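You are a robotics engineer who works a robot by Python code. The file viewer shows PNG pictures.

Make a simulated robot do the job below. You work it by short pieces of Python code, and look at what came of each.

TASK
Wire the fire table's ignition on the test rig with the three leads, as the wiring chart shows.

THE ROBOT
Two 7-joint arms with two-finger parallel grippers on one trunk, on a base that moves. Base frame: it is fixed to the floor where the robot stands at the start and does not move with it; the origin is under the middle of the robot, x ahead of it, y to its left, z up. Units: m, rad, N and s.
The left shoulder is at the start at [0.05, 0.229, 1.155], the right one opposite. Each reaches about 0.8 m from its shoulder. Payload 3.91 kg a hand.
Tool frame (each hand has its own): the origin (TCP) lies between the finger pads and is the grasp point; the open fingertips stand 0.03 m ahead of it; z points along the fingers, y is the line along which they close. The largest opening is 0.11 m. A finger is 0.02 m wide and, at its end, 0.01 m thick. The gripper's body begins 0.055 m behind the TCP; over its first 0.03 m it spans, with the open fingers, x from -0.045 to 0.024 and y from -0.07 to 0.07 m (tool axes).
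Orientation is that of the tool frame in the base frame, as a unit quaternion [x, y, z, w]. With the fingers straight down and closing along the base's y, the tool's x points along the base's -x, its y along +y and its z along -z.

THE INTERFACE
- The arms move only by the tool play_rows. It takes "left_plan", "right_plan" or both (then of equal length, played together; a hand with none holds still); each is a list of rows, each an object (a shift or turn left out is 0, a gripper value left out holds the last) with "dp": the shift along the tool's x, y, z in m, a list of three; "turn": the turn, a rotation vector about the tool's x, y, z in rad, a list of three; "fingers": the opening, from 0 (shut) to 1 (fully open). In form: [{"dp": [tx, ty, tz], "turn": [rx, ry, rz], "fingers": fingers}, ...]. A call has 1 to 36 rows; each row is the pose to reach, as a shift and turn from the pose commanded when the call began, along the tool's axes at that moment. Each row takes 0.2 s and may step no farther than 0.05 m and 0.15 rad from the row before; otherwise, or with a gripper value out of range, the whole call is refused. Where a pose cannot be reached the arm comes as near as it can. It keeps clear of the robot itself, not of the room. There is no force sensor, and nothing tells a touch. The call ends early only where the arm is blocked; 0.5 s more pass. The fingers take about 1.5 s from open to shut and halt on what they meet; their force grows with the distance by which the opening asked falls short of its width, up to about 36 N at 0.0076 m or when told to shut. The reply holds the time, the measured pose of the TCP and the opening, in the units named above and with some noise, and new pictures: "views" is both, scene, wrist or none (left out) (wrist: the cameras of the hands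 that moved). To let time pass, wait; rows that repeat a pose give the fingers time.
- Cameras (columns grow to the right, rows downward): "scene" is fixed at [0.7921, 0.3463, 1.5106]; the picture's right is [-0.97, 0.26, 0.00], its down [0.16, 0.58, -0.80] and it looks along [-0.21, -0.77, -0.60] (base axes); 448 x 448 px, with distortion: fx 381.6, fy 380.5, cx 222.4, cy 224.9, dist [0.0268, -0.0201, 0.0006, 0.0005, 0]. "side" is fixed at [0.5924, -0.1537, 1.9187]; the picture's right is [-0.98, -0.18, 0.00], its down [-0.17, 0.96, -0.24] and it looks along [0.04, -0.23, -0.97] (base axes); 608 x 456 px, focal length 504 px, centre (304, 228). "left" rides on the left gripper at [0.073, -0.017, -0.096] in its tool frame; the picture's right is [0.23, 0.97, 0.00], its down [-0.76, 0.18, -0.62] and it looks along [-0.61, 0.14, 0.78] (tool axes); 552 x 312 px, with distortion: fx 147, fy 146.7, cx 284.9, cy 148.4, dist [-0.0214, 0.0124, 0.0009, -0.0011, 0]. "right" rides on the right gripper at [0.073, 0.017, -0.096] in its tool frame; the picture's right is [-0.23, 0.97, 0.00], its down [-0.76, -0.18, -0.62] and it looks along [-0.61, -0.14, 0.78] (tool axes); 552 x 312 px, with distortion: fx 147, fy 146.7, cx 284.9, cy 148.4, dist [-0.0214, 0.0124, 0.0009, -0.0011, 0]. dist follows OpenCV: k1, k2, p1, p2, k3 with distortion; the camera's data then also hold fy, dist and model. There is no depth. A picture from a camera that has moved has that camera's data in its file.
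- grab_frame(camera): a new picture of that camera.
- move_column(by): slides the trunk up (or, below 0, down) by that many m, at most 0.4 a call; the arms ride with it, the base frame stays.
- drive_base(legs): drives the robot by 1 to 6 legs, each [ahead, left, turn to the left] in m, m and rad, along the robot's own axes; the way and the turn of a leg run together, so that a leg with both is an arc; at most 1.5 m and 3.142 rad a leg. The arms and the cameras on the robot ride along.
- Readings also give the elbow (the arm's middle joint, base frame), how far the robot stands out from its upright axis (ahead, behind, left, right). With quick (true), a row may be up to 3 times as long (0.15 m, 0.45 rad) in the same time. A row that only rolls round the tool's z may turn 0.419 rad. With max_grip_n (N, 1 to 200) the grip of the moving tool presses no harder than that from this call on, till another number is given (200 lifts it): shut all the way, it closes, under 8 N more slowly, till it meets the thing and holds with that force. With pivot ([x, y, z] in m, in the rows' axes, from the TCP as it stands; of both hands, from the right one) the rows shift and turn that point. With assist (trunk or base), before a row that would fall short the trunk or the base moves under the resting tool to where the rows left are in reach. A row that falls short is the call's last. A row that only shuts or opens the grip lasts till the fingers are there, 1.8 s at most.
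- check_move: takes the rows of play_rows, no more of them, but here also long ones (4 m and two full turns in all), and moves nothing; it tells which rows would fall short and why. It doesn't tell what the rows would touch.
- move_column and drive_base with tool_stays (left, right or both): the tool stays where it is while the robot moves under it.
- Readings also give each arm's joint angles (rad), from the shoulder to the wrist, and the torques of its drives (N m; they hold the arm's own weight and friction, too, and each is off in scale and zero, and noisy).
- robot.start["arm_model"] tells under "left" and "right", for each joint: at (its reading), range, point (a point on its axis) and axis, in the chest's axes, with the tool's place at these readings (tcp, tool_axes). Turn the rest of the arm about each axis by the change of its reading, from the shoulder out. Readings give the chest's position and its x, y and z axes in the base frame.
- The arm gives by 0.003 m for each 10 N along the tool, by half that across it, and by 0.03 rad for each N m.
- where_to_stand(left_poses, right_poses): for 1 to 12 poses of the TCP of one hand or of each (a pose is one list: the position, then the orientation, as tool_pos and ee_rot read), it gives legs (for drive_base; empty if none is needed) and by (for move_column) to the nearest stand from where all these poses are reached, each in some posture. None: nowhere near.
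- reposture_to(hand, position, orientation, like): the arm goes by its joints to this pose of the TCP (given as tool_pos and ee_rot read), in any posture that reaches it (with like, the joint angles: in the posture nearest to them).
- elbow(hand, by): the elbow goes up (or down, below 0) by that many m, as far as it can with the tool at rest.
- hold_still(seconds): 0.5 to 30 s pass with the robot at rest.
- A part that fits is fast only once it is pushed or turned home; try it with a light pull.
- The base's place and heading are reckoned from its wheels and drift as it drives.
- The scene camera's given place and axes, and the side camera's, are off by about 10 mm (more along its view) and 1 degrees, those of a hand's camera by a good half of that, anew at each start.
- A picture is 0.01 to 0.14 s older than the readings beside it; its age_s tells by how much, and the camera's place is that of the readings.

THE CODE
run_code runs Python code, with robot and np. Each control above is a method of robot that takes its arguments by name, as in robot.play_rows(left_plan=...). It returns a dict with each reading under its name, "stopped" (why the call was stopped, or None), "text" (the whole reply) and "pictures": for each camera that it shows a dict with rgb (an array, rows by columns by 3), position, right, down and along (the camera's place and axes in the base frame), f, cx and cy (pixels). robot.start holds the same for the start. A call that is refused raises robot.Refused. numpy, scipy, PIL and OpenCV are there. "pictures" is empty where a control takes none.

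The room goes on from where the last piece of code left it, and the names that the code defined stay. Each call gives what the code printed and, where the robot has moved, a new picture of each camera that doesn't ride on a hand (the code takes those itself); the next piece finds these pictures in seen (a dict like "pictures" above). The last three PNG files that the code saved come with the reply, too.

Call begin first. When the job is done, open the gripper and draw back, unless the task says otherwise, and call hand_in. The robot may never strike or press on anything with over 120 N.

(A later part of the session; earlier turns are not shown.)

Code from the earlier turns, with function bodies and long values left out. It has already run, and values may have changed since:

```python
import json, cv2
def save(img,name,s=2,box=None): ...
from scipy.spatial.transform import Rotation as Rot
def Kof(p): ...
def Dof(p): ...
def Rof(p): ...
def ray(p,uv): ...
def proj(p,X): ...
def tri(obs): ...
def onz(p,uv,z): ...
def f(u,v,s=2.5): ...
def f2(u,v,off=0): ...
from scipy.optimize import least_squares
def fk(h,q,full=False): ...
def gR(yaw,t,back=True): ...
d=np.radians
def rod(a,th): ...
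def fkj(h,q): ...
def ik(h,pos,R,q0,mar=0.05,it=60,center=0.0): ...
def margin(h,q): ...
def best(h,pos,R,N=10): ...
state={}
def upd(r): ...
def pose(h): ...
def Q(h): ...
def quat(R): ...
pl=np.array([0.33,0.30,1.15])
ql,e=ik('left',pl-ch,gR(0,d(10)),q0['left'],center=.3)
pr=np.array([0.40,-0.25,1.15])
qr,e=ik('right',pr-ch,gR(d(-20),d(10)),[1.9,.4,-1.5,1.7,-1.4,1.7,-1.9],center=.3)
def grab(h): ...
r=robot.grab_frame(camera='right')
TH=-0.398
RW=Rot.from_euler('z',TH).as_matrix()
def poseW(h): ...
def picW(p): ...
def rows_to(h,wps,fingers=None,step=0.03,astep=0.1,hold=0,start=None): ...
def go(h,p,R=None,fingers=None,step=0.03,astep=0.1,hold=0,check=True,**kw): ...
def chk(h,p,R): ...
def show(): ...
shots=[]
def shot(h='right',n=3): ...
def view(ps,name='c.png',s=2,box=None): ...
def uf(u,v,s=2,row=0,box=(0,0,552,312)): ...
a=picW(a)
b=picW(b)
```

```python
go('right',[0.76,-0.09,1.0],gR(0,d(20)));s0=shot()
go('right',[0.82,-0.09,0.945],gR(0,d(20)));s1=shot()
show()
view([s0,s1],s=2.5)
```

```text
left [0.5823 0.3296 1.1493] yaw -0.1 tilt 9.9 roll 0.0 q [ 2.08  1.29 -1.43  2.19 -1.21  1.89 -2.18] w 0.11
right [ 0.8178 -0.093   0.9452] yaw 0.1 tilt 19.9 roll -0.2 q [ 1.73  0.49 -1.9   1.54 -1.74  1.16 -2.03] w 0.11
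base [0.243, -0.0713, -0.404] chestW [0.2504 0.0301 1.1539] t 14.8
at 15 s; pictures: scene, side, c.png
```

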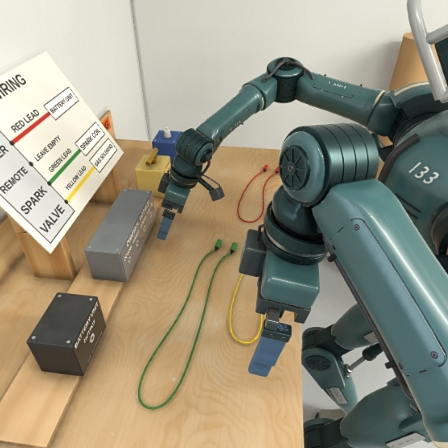

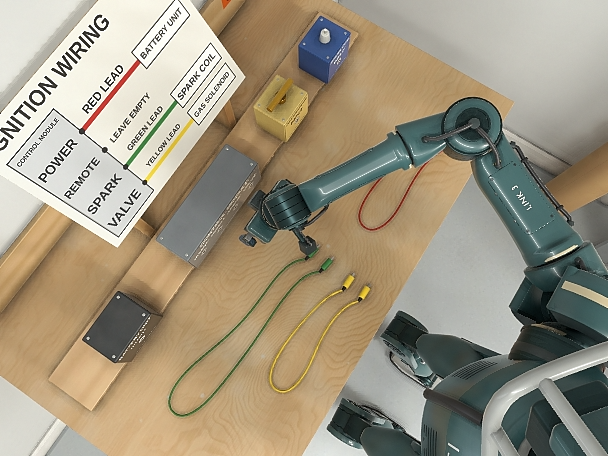

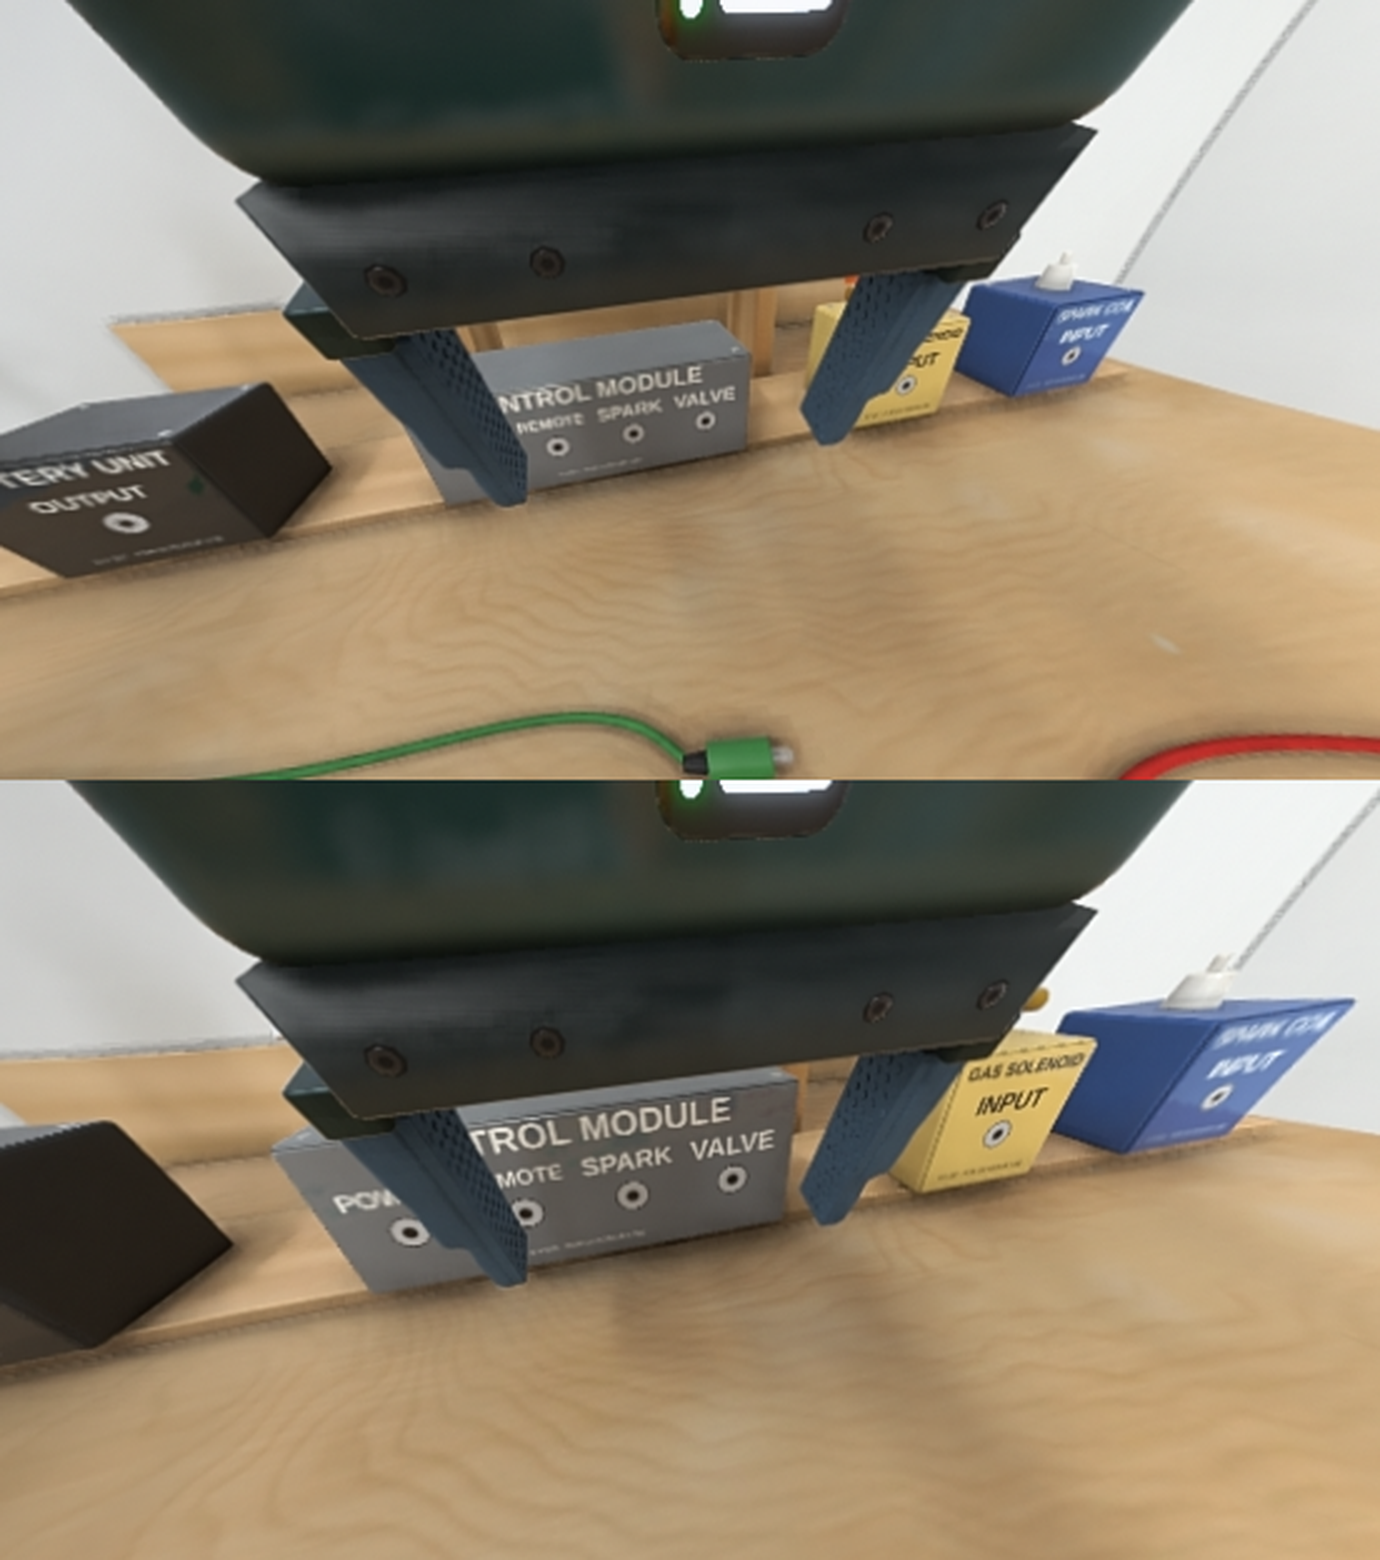

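```python
for i in range(4):
    upd(robot.hold_still(seconds=0.5));p,R=poseW('right');print(p,Rot.from_matrix(R@gR(0,d(20)).T).as_rotvec(),state['robot x, y, heading'],state['chest position'],state['right_joint angles'],state['right_joint torques'])
for i in range(4):
    g=picW(grab('right'));print(g['position'],g['along'],R.T@(g['position']-p),R.T@g['along'],R.T@g['right'])
print(state['right_ee_rot'],state['right_tool_pos'])
```

```text
[ 0.8179 -0.0931  0.9453] [-0.004   0.0019  0.0009] [0.243, -0.0713, -0.404] [0.2425, -0.0693, 1.1539] [1.73, 0.489, -1.895, 1.538, -1.74, 1.162, -2.028] [14.84, -0.64, 5.83, -0.91, -0.24, -0.18, 0.02]
[ 0.8179 -0.093   0.9453] [-0.004   0.0019  0.0009] [0.243, -0.0713, -0.404] [0.2425, -0.0693, 1.1539] [1.73, 0.489, -1.895, 1.538, -1.74, 1.162, -2.028] [14.75, -0.9, 5.79, -0.82, -0.26, -0.17, 0.03]
[ 0.8179 -0.093   0.9452] [-0.004   0.0019  0.0009] [0.243, -0.0713, -0.404] [0.2425, -0.0693, 1.1539] [1.73, 0.489, -1.895, 1.538, -1.74, 1.162, -2.028] [14.88, -0.81, 5.74, -0.83, -0.25, -0.18, 0.03]
[ 0.8179 -0.093   0.9452] [-0.004   0.0019  0.0009] [0.243, -0.0713, -0.404] [0.2425, -0.0693, 1.1539] [1.73, 0.489, -1.895, 1.538, -1.74, 1.162, -2.028] [14.88, -0.8, 5.78, -0.86, -0.26, -0.18, 0.03]
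[ 0.7191 -0.0744  1.0094] [ 0.8374 -0.1457 -0.5267] [ 0.071   0.0184 -0.0941] [-0.6079 -0.1444  0.7807] [-0.2292  0.9734  0.0016]
[ 0.7191 -0.0744  1.0094] [ 0.8374 -0.1457 -0.5267] [ 0.071   0.0184 -0.0941] [-0.6079 -0.1444  0.7807] [-0.2292  0.9734  0.0016]
[ 0.7191 -0.0744  1.0094] [ 0.8374 -0.1457 -0.5267] [ 0.071   0.0184 -0.0941] [-0.6079 -0.1444  0.7807] [-0.2292  0.9734  0.0016]
[ 0.7191 -0.0744  1.0094] [ 0.8374 -0.1457 -0.5267] [ 0.071   0.0184 -0.0941] [-0.6079 -0.1444  0.7807] [-0.2292  0.9734  0.0016]
[0.194, 0.966, -0.036, 0.169] [0.7179, -0.4027, 0.9452]
at 17 s; pictures: scene, side
```

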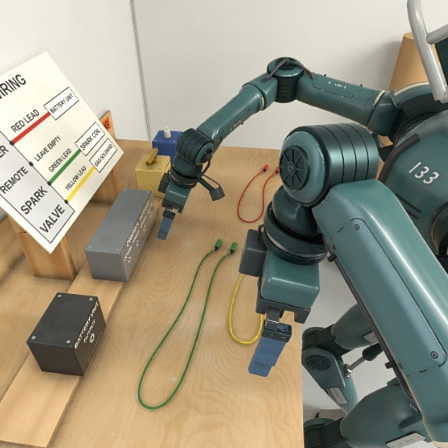

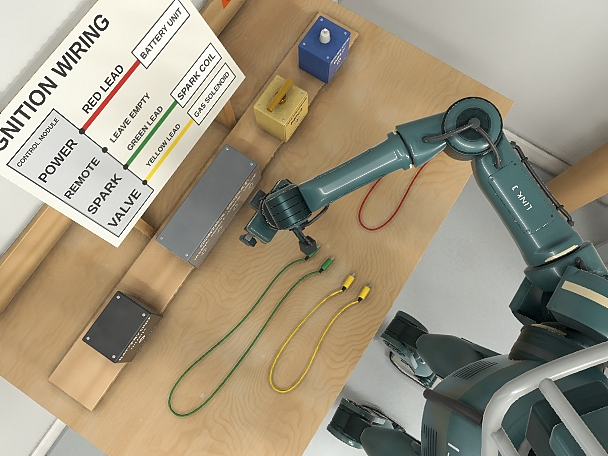

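```python
def camtool(s):
    p,R=s['tool'];return R.T@(s['position']-p),R.T@Rof(s)
cal=[s0,s1]
for p,y,t in [([0.82,-0.115,0.93],0,20),([0.81,-0.14,0.95],25,10),([0.80,-0.17,0.97],45,20),([0.79,-0.10,0.98],-25,5),([0.79,-0.08,0.96],-45,20),([0.78,-0.12,0.98],0,38),([0.80,-0.12,1.03],0,0)]:
    go('right',p,gR(d(y),d(t)),check=False);s=shot(n=2);cal.append(s)
    print(np.array(p)-s['tool'][0],Rot.from_matrix(s['tool'][1]@gR(d(y),d(t)).T).as_rotvec(),state['robot x, y, heading'],state['chest position'])
for s in cal:
    c,Rc=camtool(s);print(c,Rc[:,2],Rc[:,0])
view(cal[2:6],'a.png',2);view(cal[6:],'b.png',2)
```

```text
[-0.0002 -0.0007  0.0009] [ 0.0022  0.0028 -0.0004] [0.243, -0.0713, -0.404] [0.2425, -0.0692, 1.1539]
[ 0.0009 -0.0006 -0.0012] [ 0.0036 -0.0068  0.0019] [0.243, -0.0713, -0.404] [0.2425, -0.0693, 1.1539]
[-0.0019 -0.0101  0.0034] [-0.0288  0.0363 -0.1005] [0.243, -0.0713, -0.404] [0.2427, -0.0692, 1.1541]
[-0.0004  0.0006  0.0006] [ 0.0014  0.0017 -0.0007] [0.243, -0.0713, -0.404] [0.2425, -0.0692, 1.1541]
[ 0.0009  0.0009 -0.0002] [-0.0065 -0.0006 -0.0007] [0.243, -0.0713, -0.404] [0.2425, -0.0693, 1.1541]
[ 0.001  -0.0005  0.0007] [ 0.0022 -0.0011  0.0089] [0.243, -0.0713, -0.404] [0.2437, -0.0693, 1.1564]
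[-0.0026  0.0022 -0.0013] [ 0.0082 -0.0004  0.0012] [0.243, -0.0713, -0.404] [0.2436, -0.0693, 1.1564]
[ 0.0725  0.0178 -0.0959] [-0.6048 -0.1431  0.7834] [-0.2294  0.9733  0.0007]
[ 0.071   0.0184 -0.0939] [-0.6079 -0.1444  0.7807] [-0.2291  0.9734  0.0017]
[ 0.0731  0.0177 -0.0963] [-0.6065 -0.1416  0.7824] [-0.2287  0.9735 -0.0011]
[ 0.0708  0.0183 -0.096 ] [-0.6079 -0.1402  0.7815] [-0.2269  0.9739 -0.0017]
[ 0.0716  0.0162 -0.0942] [-0.6069 -0.1402  0.7823] [-0.2268  0.9739 -0.0014]
[ 0.0719  0.0166 -0.094 ] [-0.6068 -0.141   0.7822] [-0.227   0.9739 -0.0005]
[ 0.0711  0.0182 -0.0937] [-0.6059 -0.1373  0.7836] [-0.224   0.9746 -0.0025]
[ 0.0726  0.0181 -0.0948] [-0.6057 -0.1405  0.7831] [-0.2259  0.9742  0.0001]
[ 0.0728  0.0191 -0.0949] [-0.6061 -0.1443  0.7822] [-0.2297  0.9733  0.0015]
at 28 s; pictures: scene, side, b.png
```

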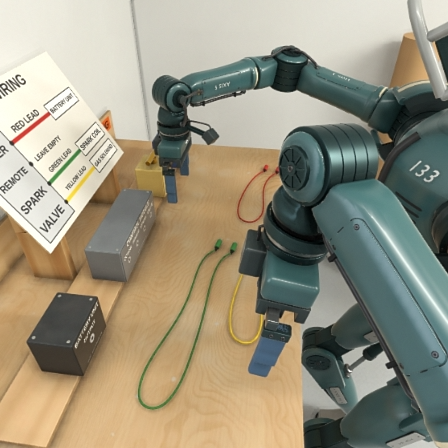

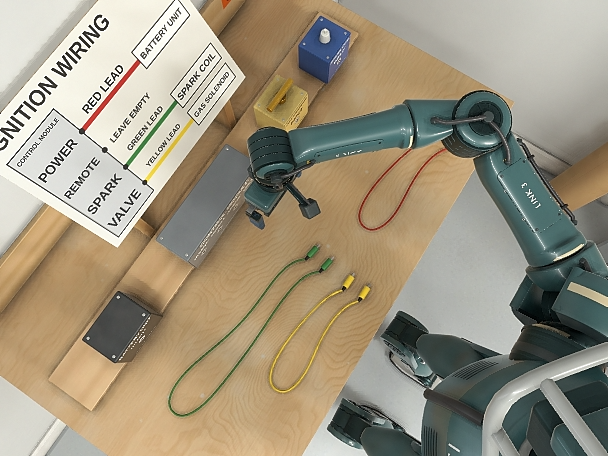

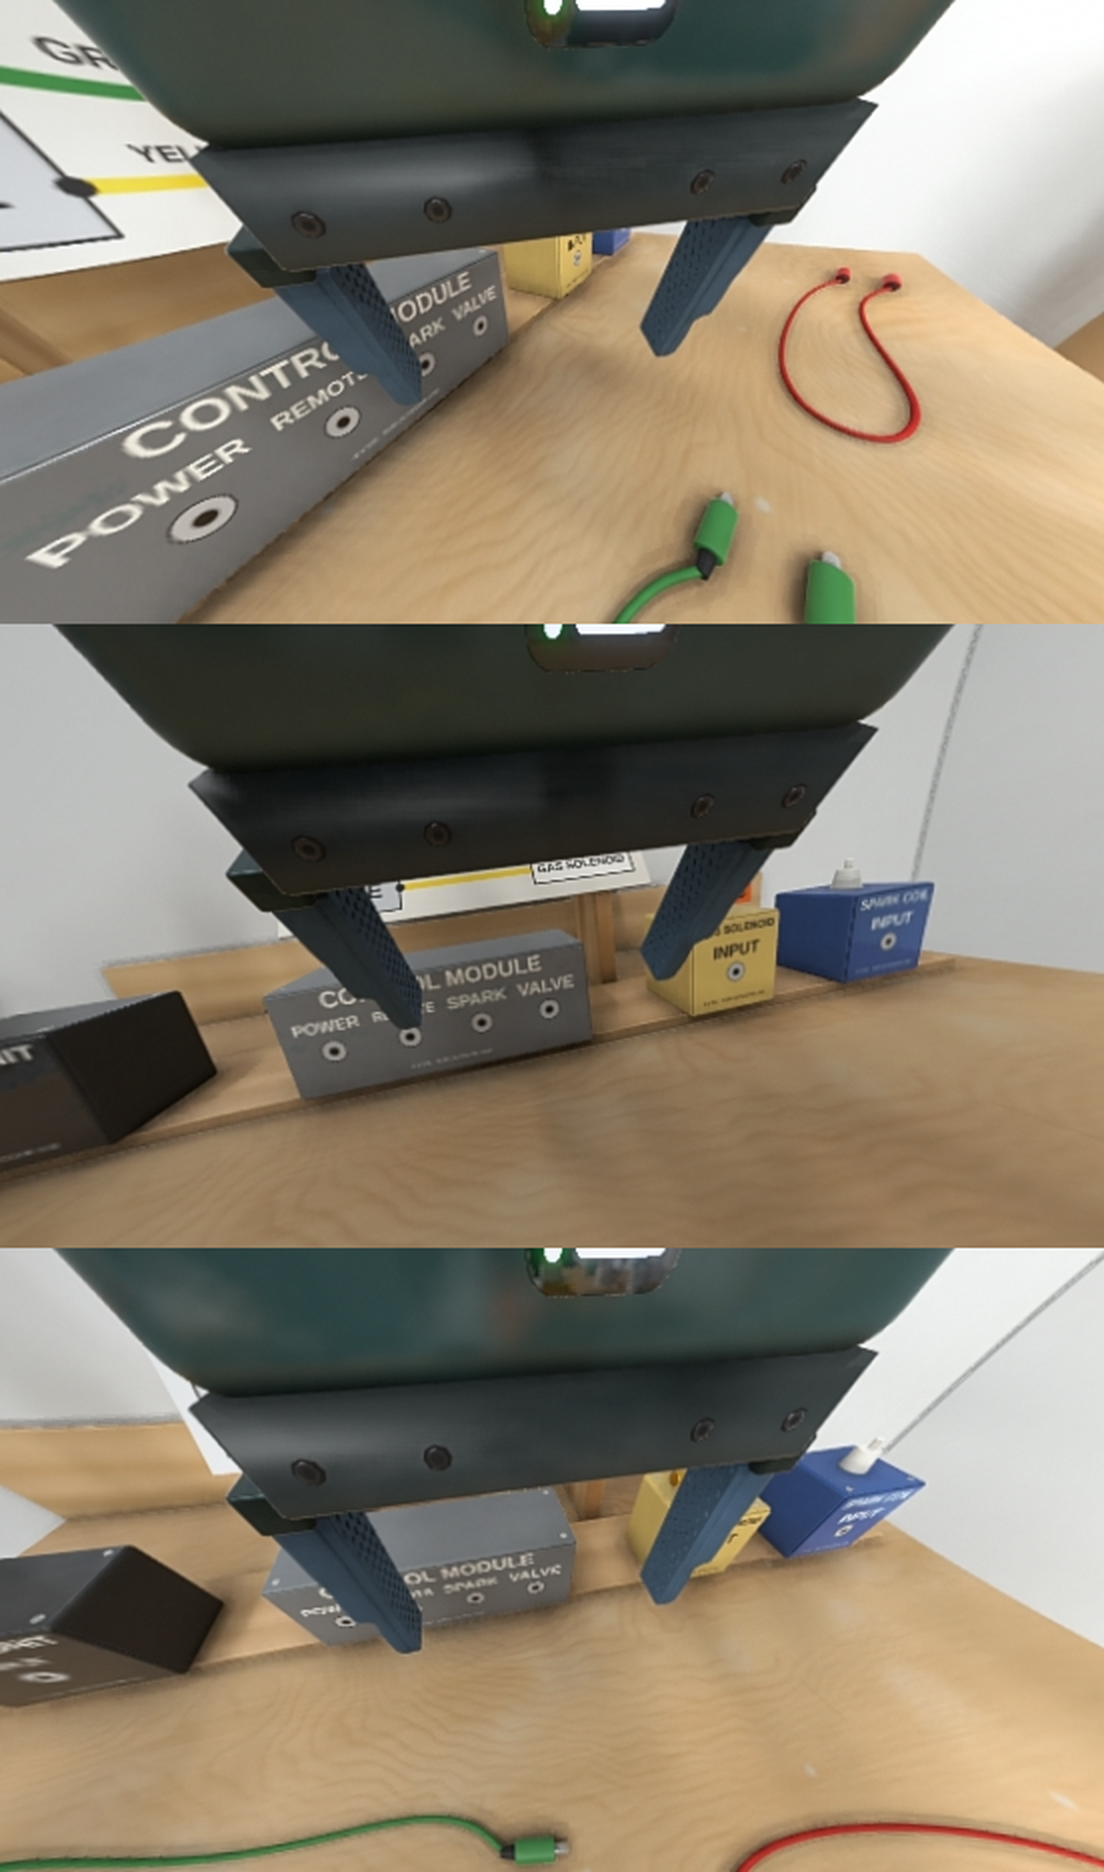

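```python
SK={'pow':[0.88,0.022,0.903],'rem':[0.88,-0.033,0.903],'spk':[0.88,-0.088,0.903],'val':[0.88,-0.143,0.903],'sol':[0.88,-0.317,0.903],'coil':[0.88,-0.487,0.903],'bat':[0.88,0.222,0.903]}
SK={k:np.array(v) for k,v in SK.items()}
def rect(p,c,ex,ey,hw,hh,res):
    xs=np.arange(-hw,hw+res/2,res);ys=np.arange(-hh,hh+res/2,res);X,Y=np.meshgrid(xs,ys)
    P=np.array(c)+X[...,None]*np.array(ex)+Y[...,None]*np.array(ey)
    uv=proj(p,P.reshape(-1,3)).reshape(*X.shape,2).astype(np.float32)
    front=((P-p['position'])@p['along']>0.01)
    Xc=(P-p['position'])@Rof(p);ok=front&(np.hypot(Xc[...,0],Xc[...,1])<2.6*Xc[...,2])
    im=cv2.remap(p['rgb'],uv[...,0],uv[...,1],cv2.INTER_CUBIC);im[~ok]=0
    return im
EX=np.array([0,-1.,0]);EY=np.array([0,0,-1.])
g=np.vstack([np.hstack([rect(s,SK[k],EX,EY,.02,.02,.00025) for k in SK]) for s in cal]);save(g,'a.png',1)
q,e=ik('right',cal[4]['tool'][0]-RW.T@np.array(state['chest position']),cal[4]['tool'][1],[1.73,.49,-1.9,1.54,-1.74,1.16,-2.9],mar=0);print(q,e)
```

```text
[ 1.6598  0.7652 -1.7244  1.5858 -1.5474  1.1774 -3.002 ] 0.0006780042405478181
at 28 s; pictures: a.png
```

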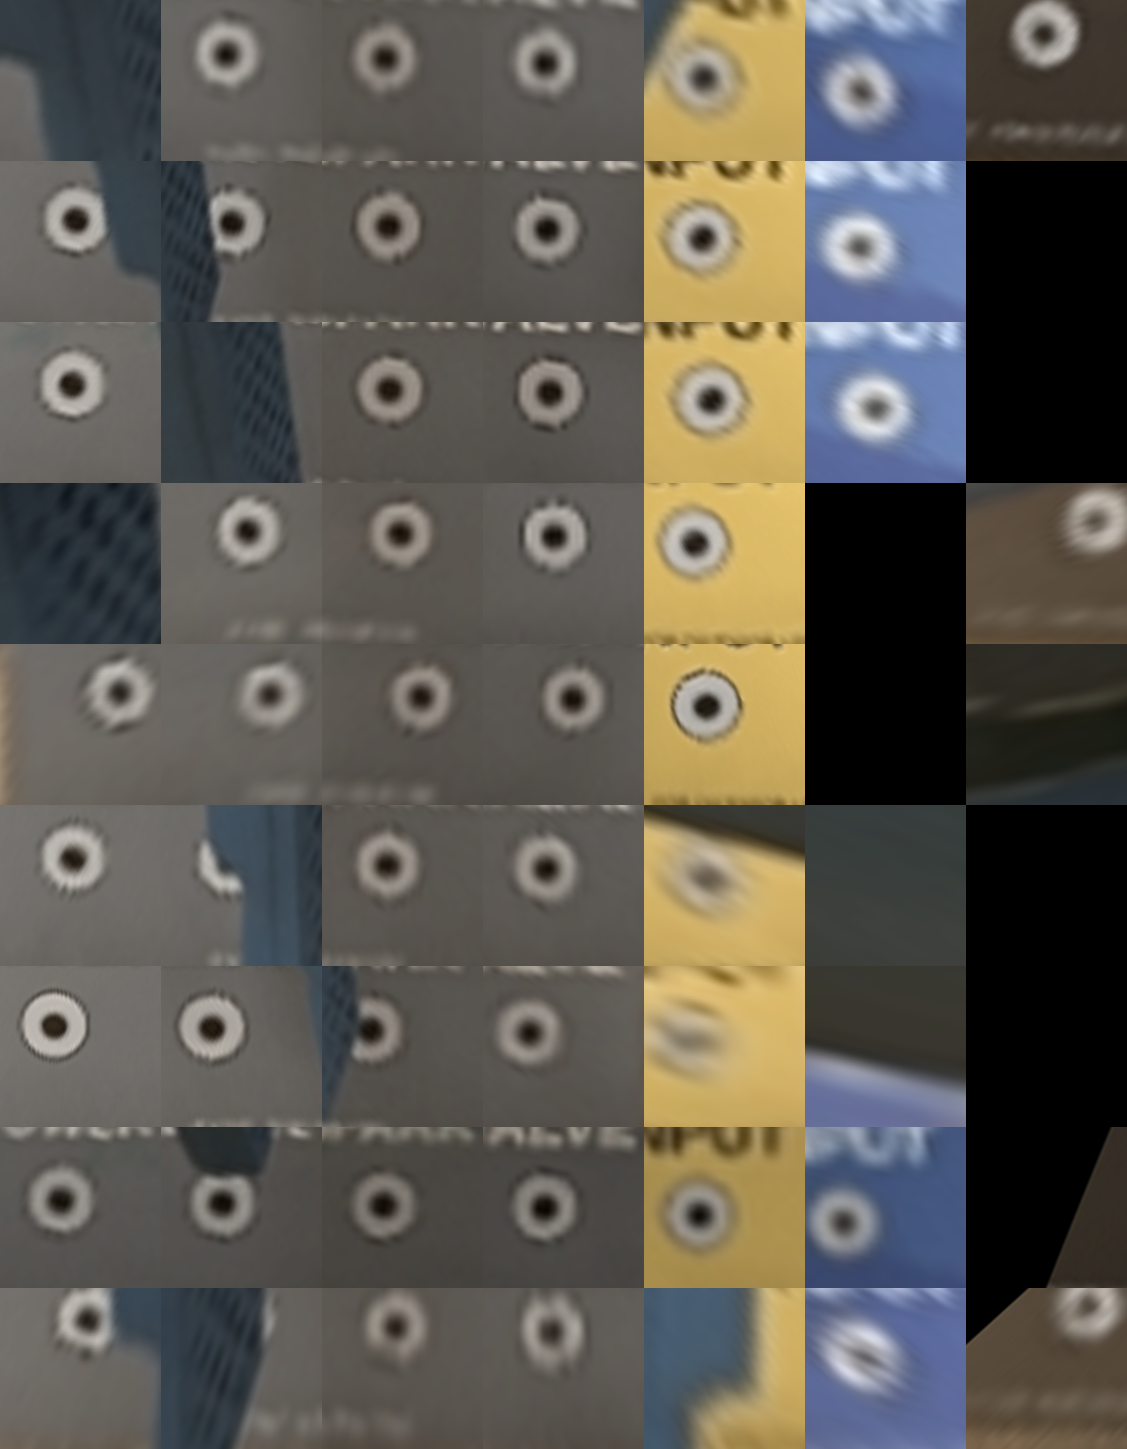

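```python
RES=0.00025
def tmpl(ro=0.008,ri=0.003,hw=0.0095,blur=0.0007):
    xs=np.arange(-hw,hw+RES/2,RES);X,Y=np.meshgrid(xs,xs);r=np.hypot(X,Y)
    t=np.where(r<ri,0.05,np.where(r<ro,1,0.4)).astype(np.float32);return cv2.GaussianBlur(t,(0,0),blur/RES)
TM=tmpl()
def findsock(p,c,hw=0.025):
    im=rect(p,c,EX,EY,hw,hw,RES).min(2).astype(np.float32)
    m=cv2.matchTemplate(im,TM,cv2.TM_CCOEFF_NORMED);_,sc,_,(x,y)=cv2.minMaxLoc(m)
    if not(0<x<m.shape[1]-1 and 0<y<m.shape[0]-1): return None,0,None
    dx=.5*(m[y,x-1]-m[y,x+1])/(m[y,x-1]-2*m[y,x]+m[y,x+1]-1e-9);dy=.5*(m[y-1,x]-m[y+1,x])/(m[y-1,x]-2*m[y,x]+m[y+1,x]-1e-9)
    P=np.array(c)+EX*((x+dx-(m.shape[1]-1)/2)*RES)+EY*((y+dy-(m.shape[0]-1)/2)*RES)
    return proj(p,P)[0],sc,P
OB=[]
for i,s in enumerate(cal):
    row=[]
    for k in SK:
        uv,sc,P=findsock(s,SK[k]);row.append(round(sc,2))
        if sc>0.85: OB.append((i,k,uv))
    print(row)
CN=np.array([0.073,0.017,-0.096]);RN=np.array([[-0.2275,0.9738,0],[-0.7601,-0.1776,-0.625],[-0.6086,-0.1422,0.7806]]).T
u,_,vt=np.linalg.svd(RN);RN=u@vt
def orth(R):
    u,_,vt=np.linalg.svd(R);return u@vt
def corr(p,x,mode='cam'):
    if mode=='cam':
        Rt=orth(Rof(p))@RN.T;pt=p['position']-Rt@CN
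    else: pt,Rt=p['tool']
    q=dict(p);Rc=Rt@Rot.from_rotvec(x[3:6]).as_matrix()@RN
    q['position']=pt+Rt@(CN+x[:3]);q['right'],q['down'],q['along']=Rc.T;q['tc']=(pt,Rt)
    if len(x)>6: q['f']=p['f']*(1+x[6]);q['fy']=p['fy']*(1+x[6]);q['cx']=p['cx']+x[7]*100;q['cy']=p['cy']+x[8]*100
    return q
keys=list(SK)
for mode in['cam','tool']:
  for ne in [6,9]:
    def res(x):
        cs=[corr(s,x[:ne],mode) for s in cal];P=x[ne:].reshape(-1,3)
        return np.r_[np.concatenate([proj(cs[i],P[keys.index(k)])[0]-uv for i,k,uv in OB]),x[:3]/0.005*.3,x[3:6]/0.01*.3]
    s=least_squares(res,np.r_[np.zeros(ne),np.concatenate([SK[k] for k in keys])])
    print(mode,'rms',np.sqrt(np.mean(s.fun[:-6]**2)),s.x[:ne],'sd',np.sqrt(np.diag(np.linalg.inv(s.jac.T@s.jac)))[:ne]*np.sqrt(np.mean(s.fun[:-6]**2)));print(s.x[ne:].reshape(-1,3))
```

```text
[0, 0.95, 0.94, 0.94, 0.84, 0.91, 0.94]
[0.93, 0.81, 0.94, 0.95, 0.92, 0.93, 0]
[0.93, 0.24, 0.95, 0.93, 0.92, 0.94, 0]
[0.34, 0.95, 0.94, 0.94, 0.93, 0, 0.86]
[0.94, 0.94, 0.95, 0.94, 0.89, 0, 0.37]
[0.94, 0.4, 0.95, 0.94, 0.65, 0, 0]
[0.91, 0.94, 0.7, 0.95, 0.53, 0.35, 0]
[0.94, 0.91, 0.95, 0.95, 0.93, 0.95, 0.27]
[0.83, 0.39, 0.91, 0.91, 0.32, 0.79, 0]
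cam rms 0.529302764442152 [-0.0002  0.0027  0.0083  0.0088 -0.0015 -0.0242] sd [0.0012 0.0011 0.0012 0.0038 0.0037 0.0042]
[[ 0.8843  0.0302  0.8964]
 [ 0.8859 -0.0246  0.8967]
 [ 0.8861 -0.0803  0.8971]
 [ 0.8874 -0.1358  0.8971]
 [ 0.8892 -0.3096  0.8989]
 [ 0.8856 -0.4654  0.9037]
 [ 0.8823  0.2344  0.8975]]
cam rms 0.5067073240006774 [-0.0005  0.0027  0.0116  0.0118  0.0122 -0.0202 -0.0165 -0.0101 -0.025 ] sd [0.0013 0.0012 0.0019 0.0055 0.0105 0.0046 0.0081 0.01   0.0167]
[[ 0.8837  0.0302  0.8955]
 [ 0.8856 -0.0241  0.8957]
 [ 0.8862 -0.0799  0.8959]
 [ 0.8877 -0.1358  0.8958]
 [ 0.8885 -0.3109  0.8983]
 [ 0.8871 -0.474   0.9021]
 [ 0.8832  0.2355  0.8954]]
tool rms 0.40798653683888036 [-0.0002  0.002   0.0045  0.0038  0.0031 -0.0177] sd [0.001  0.0009 0.0009 0.003  0.0029 0.0033]
[[ 0.8865  0.0318  0.898 ]
 [ 0.8871 -0.0251  0.8982]
 [ 0.8877 -0.0817  0.8982]
 [ 0.8873 -0.1382  0.8989]
 [ 0.8877 -0.3141  0.9002]
 [ 0.8813 -0.4666  0.9048]
 [ 0.8878  0.2426  0.8975]]
tool rms 0.376325093310328 [-0.0007  0.0031  0.0052 -0.0051 -0.0049 -0.0228 -0.0039  0.0258  0.0074] sd [0.001  0.0009 0.0015 0.0041 0.008  0.0035 0.0061 0.0076 0.0127]
[[ 0.8868  0.0327  0.8984]
 [ 0.8878 -0.0248  0.898 ]
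 [ 0.888  -0.0818  0.8981]
 [ 0.8873 -0.1385  0.8988]
 [ 0.8864 -0.3113  0.9003]
 [ 0.8845 -0.4683  0.902 ]
 [ 0.886   0.2439  0.9   ]]
at 28 s; pictures: none, as the robot has not moved
```

```python
go('right',[0.70,-0.30,1.03],gR(d(-45),d(10)),check=False)
print(chk('right',[0.59,-0.47,0.98],gR(d(-90),d(20))))
go('right',[0.59,-0.47,0.98],gR(d(-90),d(20)),check=False);show()
def grip(h,w,**kw):
    return upd(robot.play_rows(**{h+'_plan':[{'fingers':min(1,w/0.11)}]},**kw))
fs=[shot()]
for w in [0.07,0.035,0.016]:
    grip('right',w);upd(robot.hold_still(seconds=0.5));fs.append(shot());print(state['right_gripper_width'])
view(fs,'a.png',4,(130,110,400,220))
```

```text
every row is in reach
left [0.5824 0.3298 1.1492] yaw 0.0 tilt 9.9 roll 0.0 q [ 2.08  1.29 -1.43  2.19 -1.21  1.89 -2.18] w 0.11
right [ 0.5888 -0.4708  0.9822] yaw -89.6 tilt 19.9 roll -0.3 q [ 1.94  1.62 -1.91  2.04 -1.89  1.75 -1.19] w 0.11
base [0.243, -0.0713, -0.404] chestW [0.2509 0.0292 1.1547] t 32.8
0.0701
0.035
0.0158
at 37 s; pictures: scene, side, a.png
```

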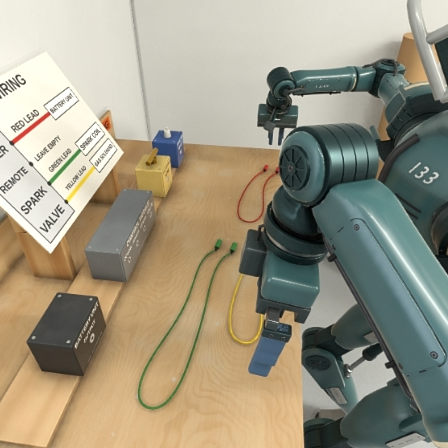

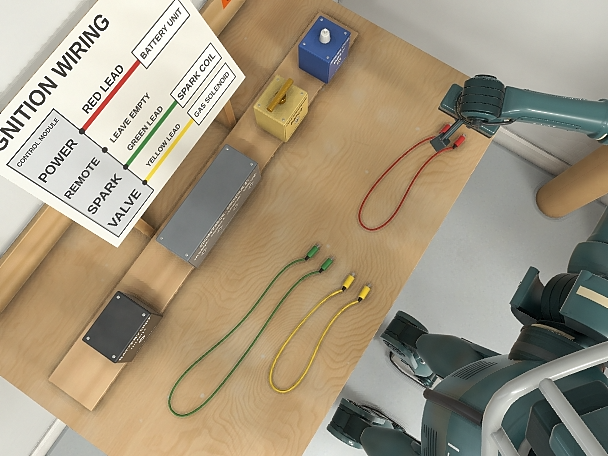

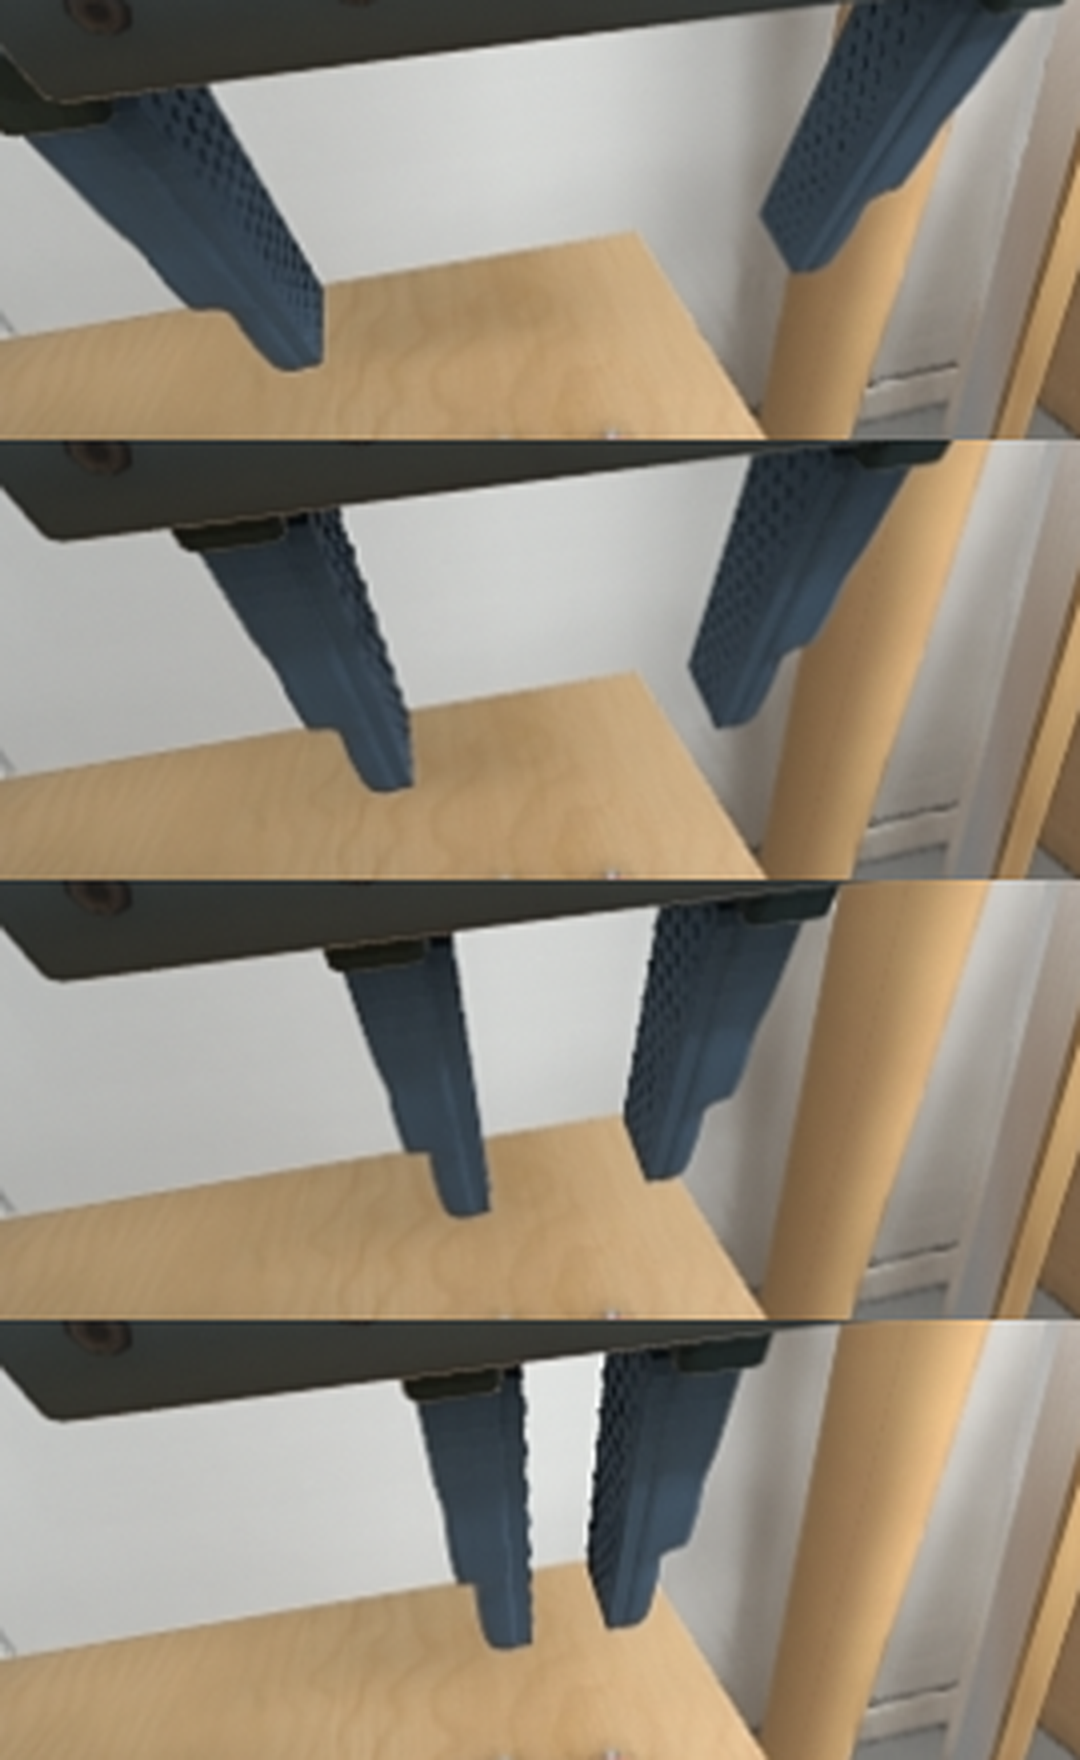

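```python
bx=(130,110,400,220)
FO=[(0,1,1,322,362),(0,-1,1,324,289),(0,1,-1,793,273),(0,-1,-1,760,214),(1,1,1,413,786),(1,1,-1,718,729),(1,-1,-1,688,666),(2,1,1,490,1212),(2,1,-1,648,1181),(2,-1,-1,624,1119),(3,1,1,531,1644),(3,1,-1,610,1628),(3,-1,-1,588,1568)]
FO=[(fs[i]['w'],sx,sy,uf(u,v,4,i,bx)) for i,sx,sy,u,v in FO]
def camat(p,pt,Rt,x):
    q=dict(p);Rc=Rt@Rot.from_rotvec(x[3:6]).as_matrix()@RN
    q['position']=pt+Rt@(CN+x[:3]);q['right'],q['down'],q['along']=Rc.T;q['tc']=(pt,Rt);return q
def tool2(p):
    Rt=orth(Rof(p))@RN.T;return p['position']-Rt@CN,Rt
def toolavg(p,w=0.5):
    a,Ra=p['tool'];b,Rb=tool2(p);return a+(b-a)*w,Ra@Rot.from_rotvec(w*Rot.from_matrix(Ra.T@Rb).as_rotvec()).as_matrix()
def fres(x,fp):
    c=camat(s0,np.zeros(3),np.eye(3),x)
    return np.concatenate([proj(c,np.array([sx*fp[0],sy*(w/2+fp[1]),fp[2]]))[0]-uv for w,sx,sy,uv in FO])
s=least_squares(lambda x:np.r_[fres(x[:6],[x[6],x[7],0.03]),x[3:6]/0.02*.2],np.r_[np.zeros(6),0.01,0]);print('finger only',s.x,np.sqrt(np.mean(s.fun**2)))
NS=len(cal)
def unpackS(y): # n0,slope,z,dn[3], l[7]
    return {k:np.array([y[0]+y[1]*y[6+i]+(y[3+i-4] if i>3 else 0),y[6+i],y[2]]) for i,k in enumerate(keys)}
def res(x):
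    dv=x[22:].reshape(-1,6);cs=[]
    for s,e in zip(cal,dv):
        pt,Rt=toolavg(s,0.3);cs.append(camat(s,pt+e[:3],Rot.from_rotvec(e[3:]).as_matrix()@Rt,x))
    P=unpackS(x[9:22])
    return np.r_[np.concatenate([proj(cs[i],P[k])[0]-uv for i,k,uv in OB])/0.15,fres(x,x[6:9])/0.3,(x[8]-0.03)/0.0007,x[:3]/0.005,x[3:6]/0.012,(dv/np.array([.0008]*3+[.002]*3)).ravel()]
s=least_squares(res,np.r_[np.zeros(6),.01,0,.03,0.887,0,0.898,0,0,0,[SK[k][1] for k in keys],np.zeros(6*NS)])
print(s.x[:9],'sd',np.sqrt(np.diag(np.linalg.inv(s.jac.T@s.jac)))[:22]);print(s.x[9:22]);print('rms',np.sqrt(np.mean(s.fun[:2*len(OB)]**2))*.15,np.sqrt(np.mean(fres(s.x,s.x[6:9])**2)))
XR=s.x[:6].copy();SK=unpackS(s.x[9:22]);print(SK)
for sh,e in zip(cal,s.x[22:].reshape(-1,6)):
    pt,Rt=toolavg(sh,0.3);print((pt+e[:3]-sh['tool'][0])*1000,(pt+e[:3]-tool2(sh)[0])*1000,e[3:])
view([fs[3]],'a.png',2.5)
```

```text
finger only [ 0.0022  0.0032  0.0051  0.0055 -0.015  -0.0178  0.0096  0.0014] 0.2166920365312563
[ 0.0002  0.0028  0.0042  0.0023  0.0006 -0.0176  0.0095  0.0014  0.0301] sd [0.0004 0.0004 0.0008 0.0023 0.0024 0.0024 0.0001 0.0002 0.0007 0.0008 0.0031 0.0008 0.0004 0.0007 0.0007 0.0008 0.0006 0.0004 0.0004 0.0013 0.0028
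 0.0024]
[ 0.8863 -0.0073  0.8993  0.0002  0.0003  0.0001  0.0323 -0.0241 -0.0805 -0.1368 -0.3132 -0.4829  0.2396]
rms 0.03828195248144683 0.23837329437427293
{'pow': array([0.8861, 0.0323, 0.8993]), 'rem': array([ 0.8865, -0.0241,  0.8993]), 'spk': array([ 0.8869, -0.0805,  0.8993]), 'val': array([ 0.8873, -0.1368,  0.8993]), 'sol': array([ 0.8888, -0.3132,  0.8993]), 'coil': array([ 0.8902, -0.4829,  0.8993]), 'bat': array([0.8846, 0.2396, 0.8993])}
[-1.3173 -0.446  -0.7503] [-1.4662 -1.1331 -0.3938] [-0.0044  0.0013  0.0003]
[ 1.5246  0.8688 -0.6249] [-1.0078 -0.2866  0.6785] [ 0.0003 -0.0001  0.0005]
[ 0.8638 -0.0543 -0.3363] [ 1.2285 -0.7998 -0.2854] [ 0.0027 -0.      0.0009]
[0.8342 0.5217 0.2567] [-0.3894 -1.7925 -0.0367] [ 0.0011 -0.0002 -0.0002]
[ 0.3533  0.7208 -0.2374] [-1.3479  0.0077  1.321 ] [ 0.0011 -0.0001  0.0003]
[ 0.0721 -0.3017 -0.355 ] [-0.776   0.4289  1.7094] [-0.0002 -0.0001  0.0003]
[ 0.6794 -0.1501 -0.6984] [-2.2851  0.2924  1.2157] [ 0.0007  0.0002 -0.0002]
[ 0.2549 -0.2469  0.4662] [-0.7365 -1.5329  1.6355] [ 0.0014 -0.0005 -0.003 ]
[-0.2801  1.3515 -0.5478] [-0.1844 -0.4662  0.7525] [0.0005 0.0003 0.0007]
at 37 s; pictures: a.png
```

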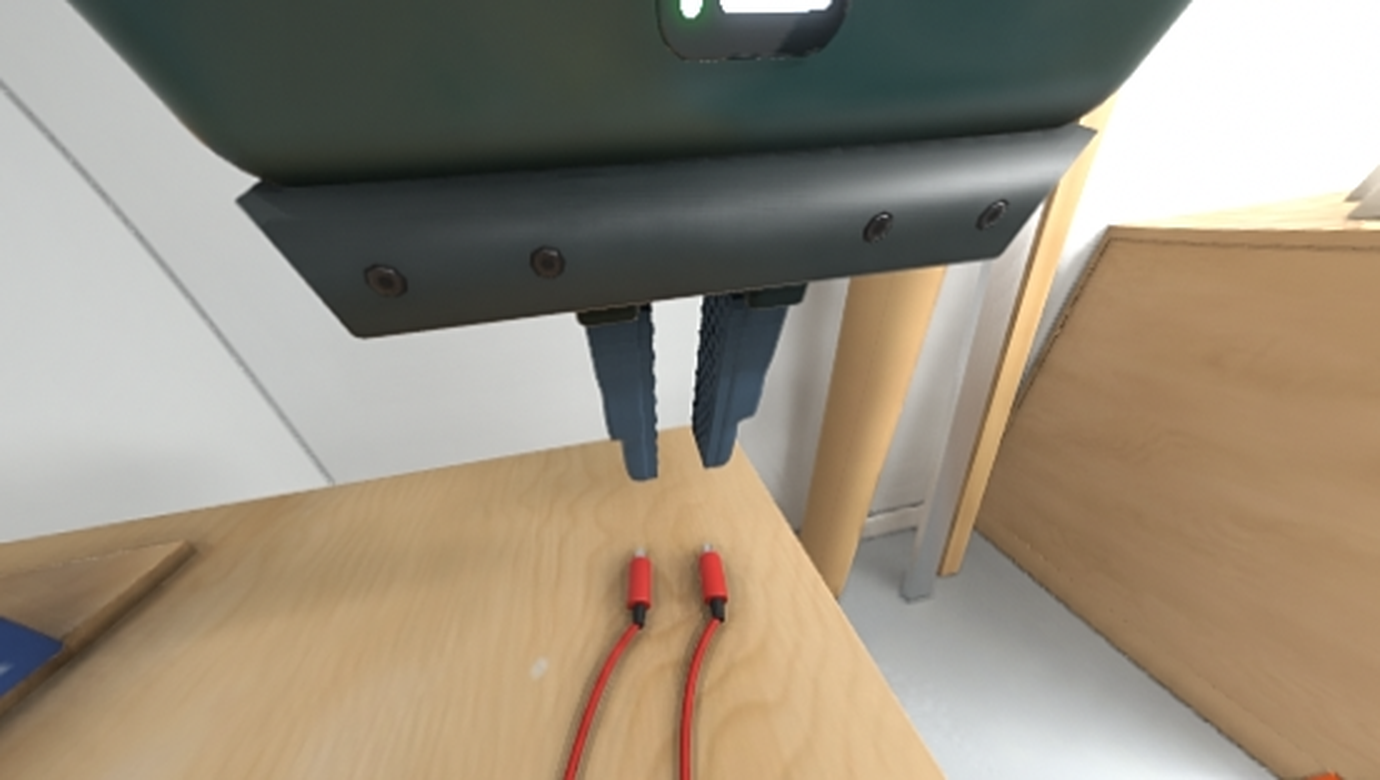

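```python
XH={'right':XR}
def C(p,w=0.2):
    pt,Rt=toolavg(p,w);return camat(p,pt,Rt,XH[p['h']])
grip('right',0.11)
rs=[fs[0]]
for p,y,t in [([0.59,-0.49,0.92],-90,0),([0.63,-0.47,0.925],-30,5),([0.59,-0.45,0.915],-90,20),([0.58,-0.49,0.925],-135,5)]:
    go('right',p,gR(d(y),d(t)),check=False);s=shot(n=2);rs.append(s)
    print(np.array(p)-s['tool'][0],Rot.from_matrix(s['tool'][1]@gR(d(y),d(t)).T).as_rotvec(),Q('right'))
view(rs[1:3],'a.png',2.5);view(rs[3:],'b.png',2.5)
```

```text
[ 0.0004 -0.     -0.0008] [-0.0011 -0.0089  0.001 ] [ 1.894  1.677 -1.991  1.799 -1.628  1.477 -1.44 ]
[-0.0005 -0.0004  0.0014] [-0.0002  0.0121 -0.006 ] [ 1.806  1.562 -1.929  1.787 -1.655  1.396 -2.377]
[-0.0006  0.0008  0.0009] [ 0.0012 -0.0081 -0.001 ] [ 1.698  1.573 -1.895  2.063 -1.976  1.562 -1.042]
[ 0.0007  0.0011 -0.0002] [-0.0015  0.0044  0.0097] [ 1.696  1.658 -1.805  1.826 -1.658  1.543 -0.62 ]
at 47 s; pictures: scene, side, a.png, b.png
```

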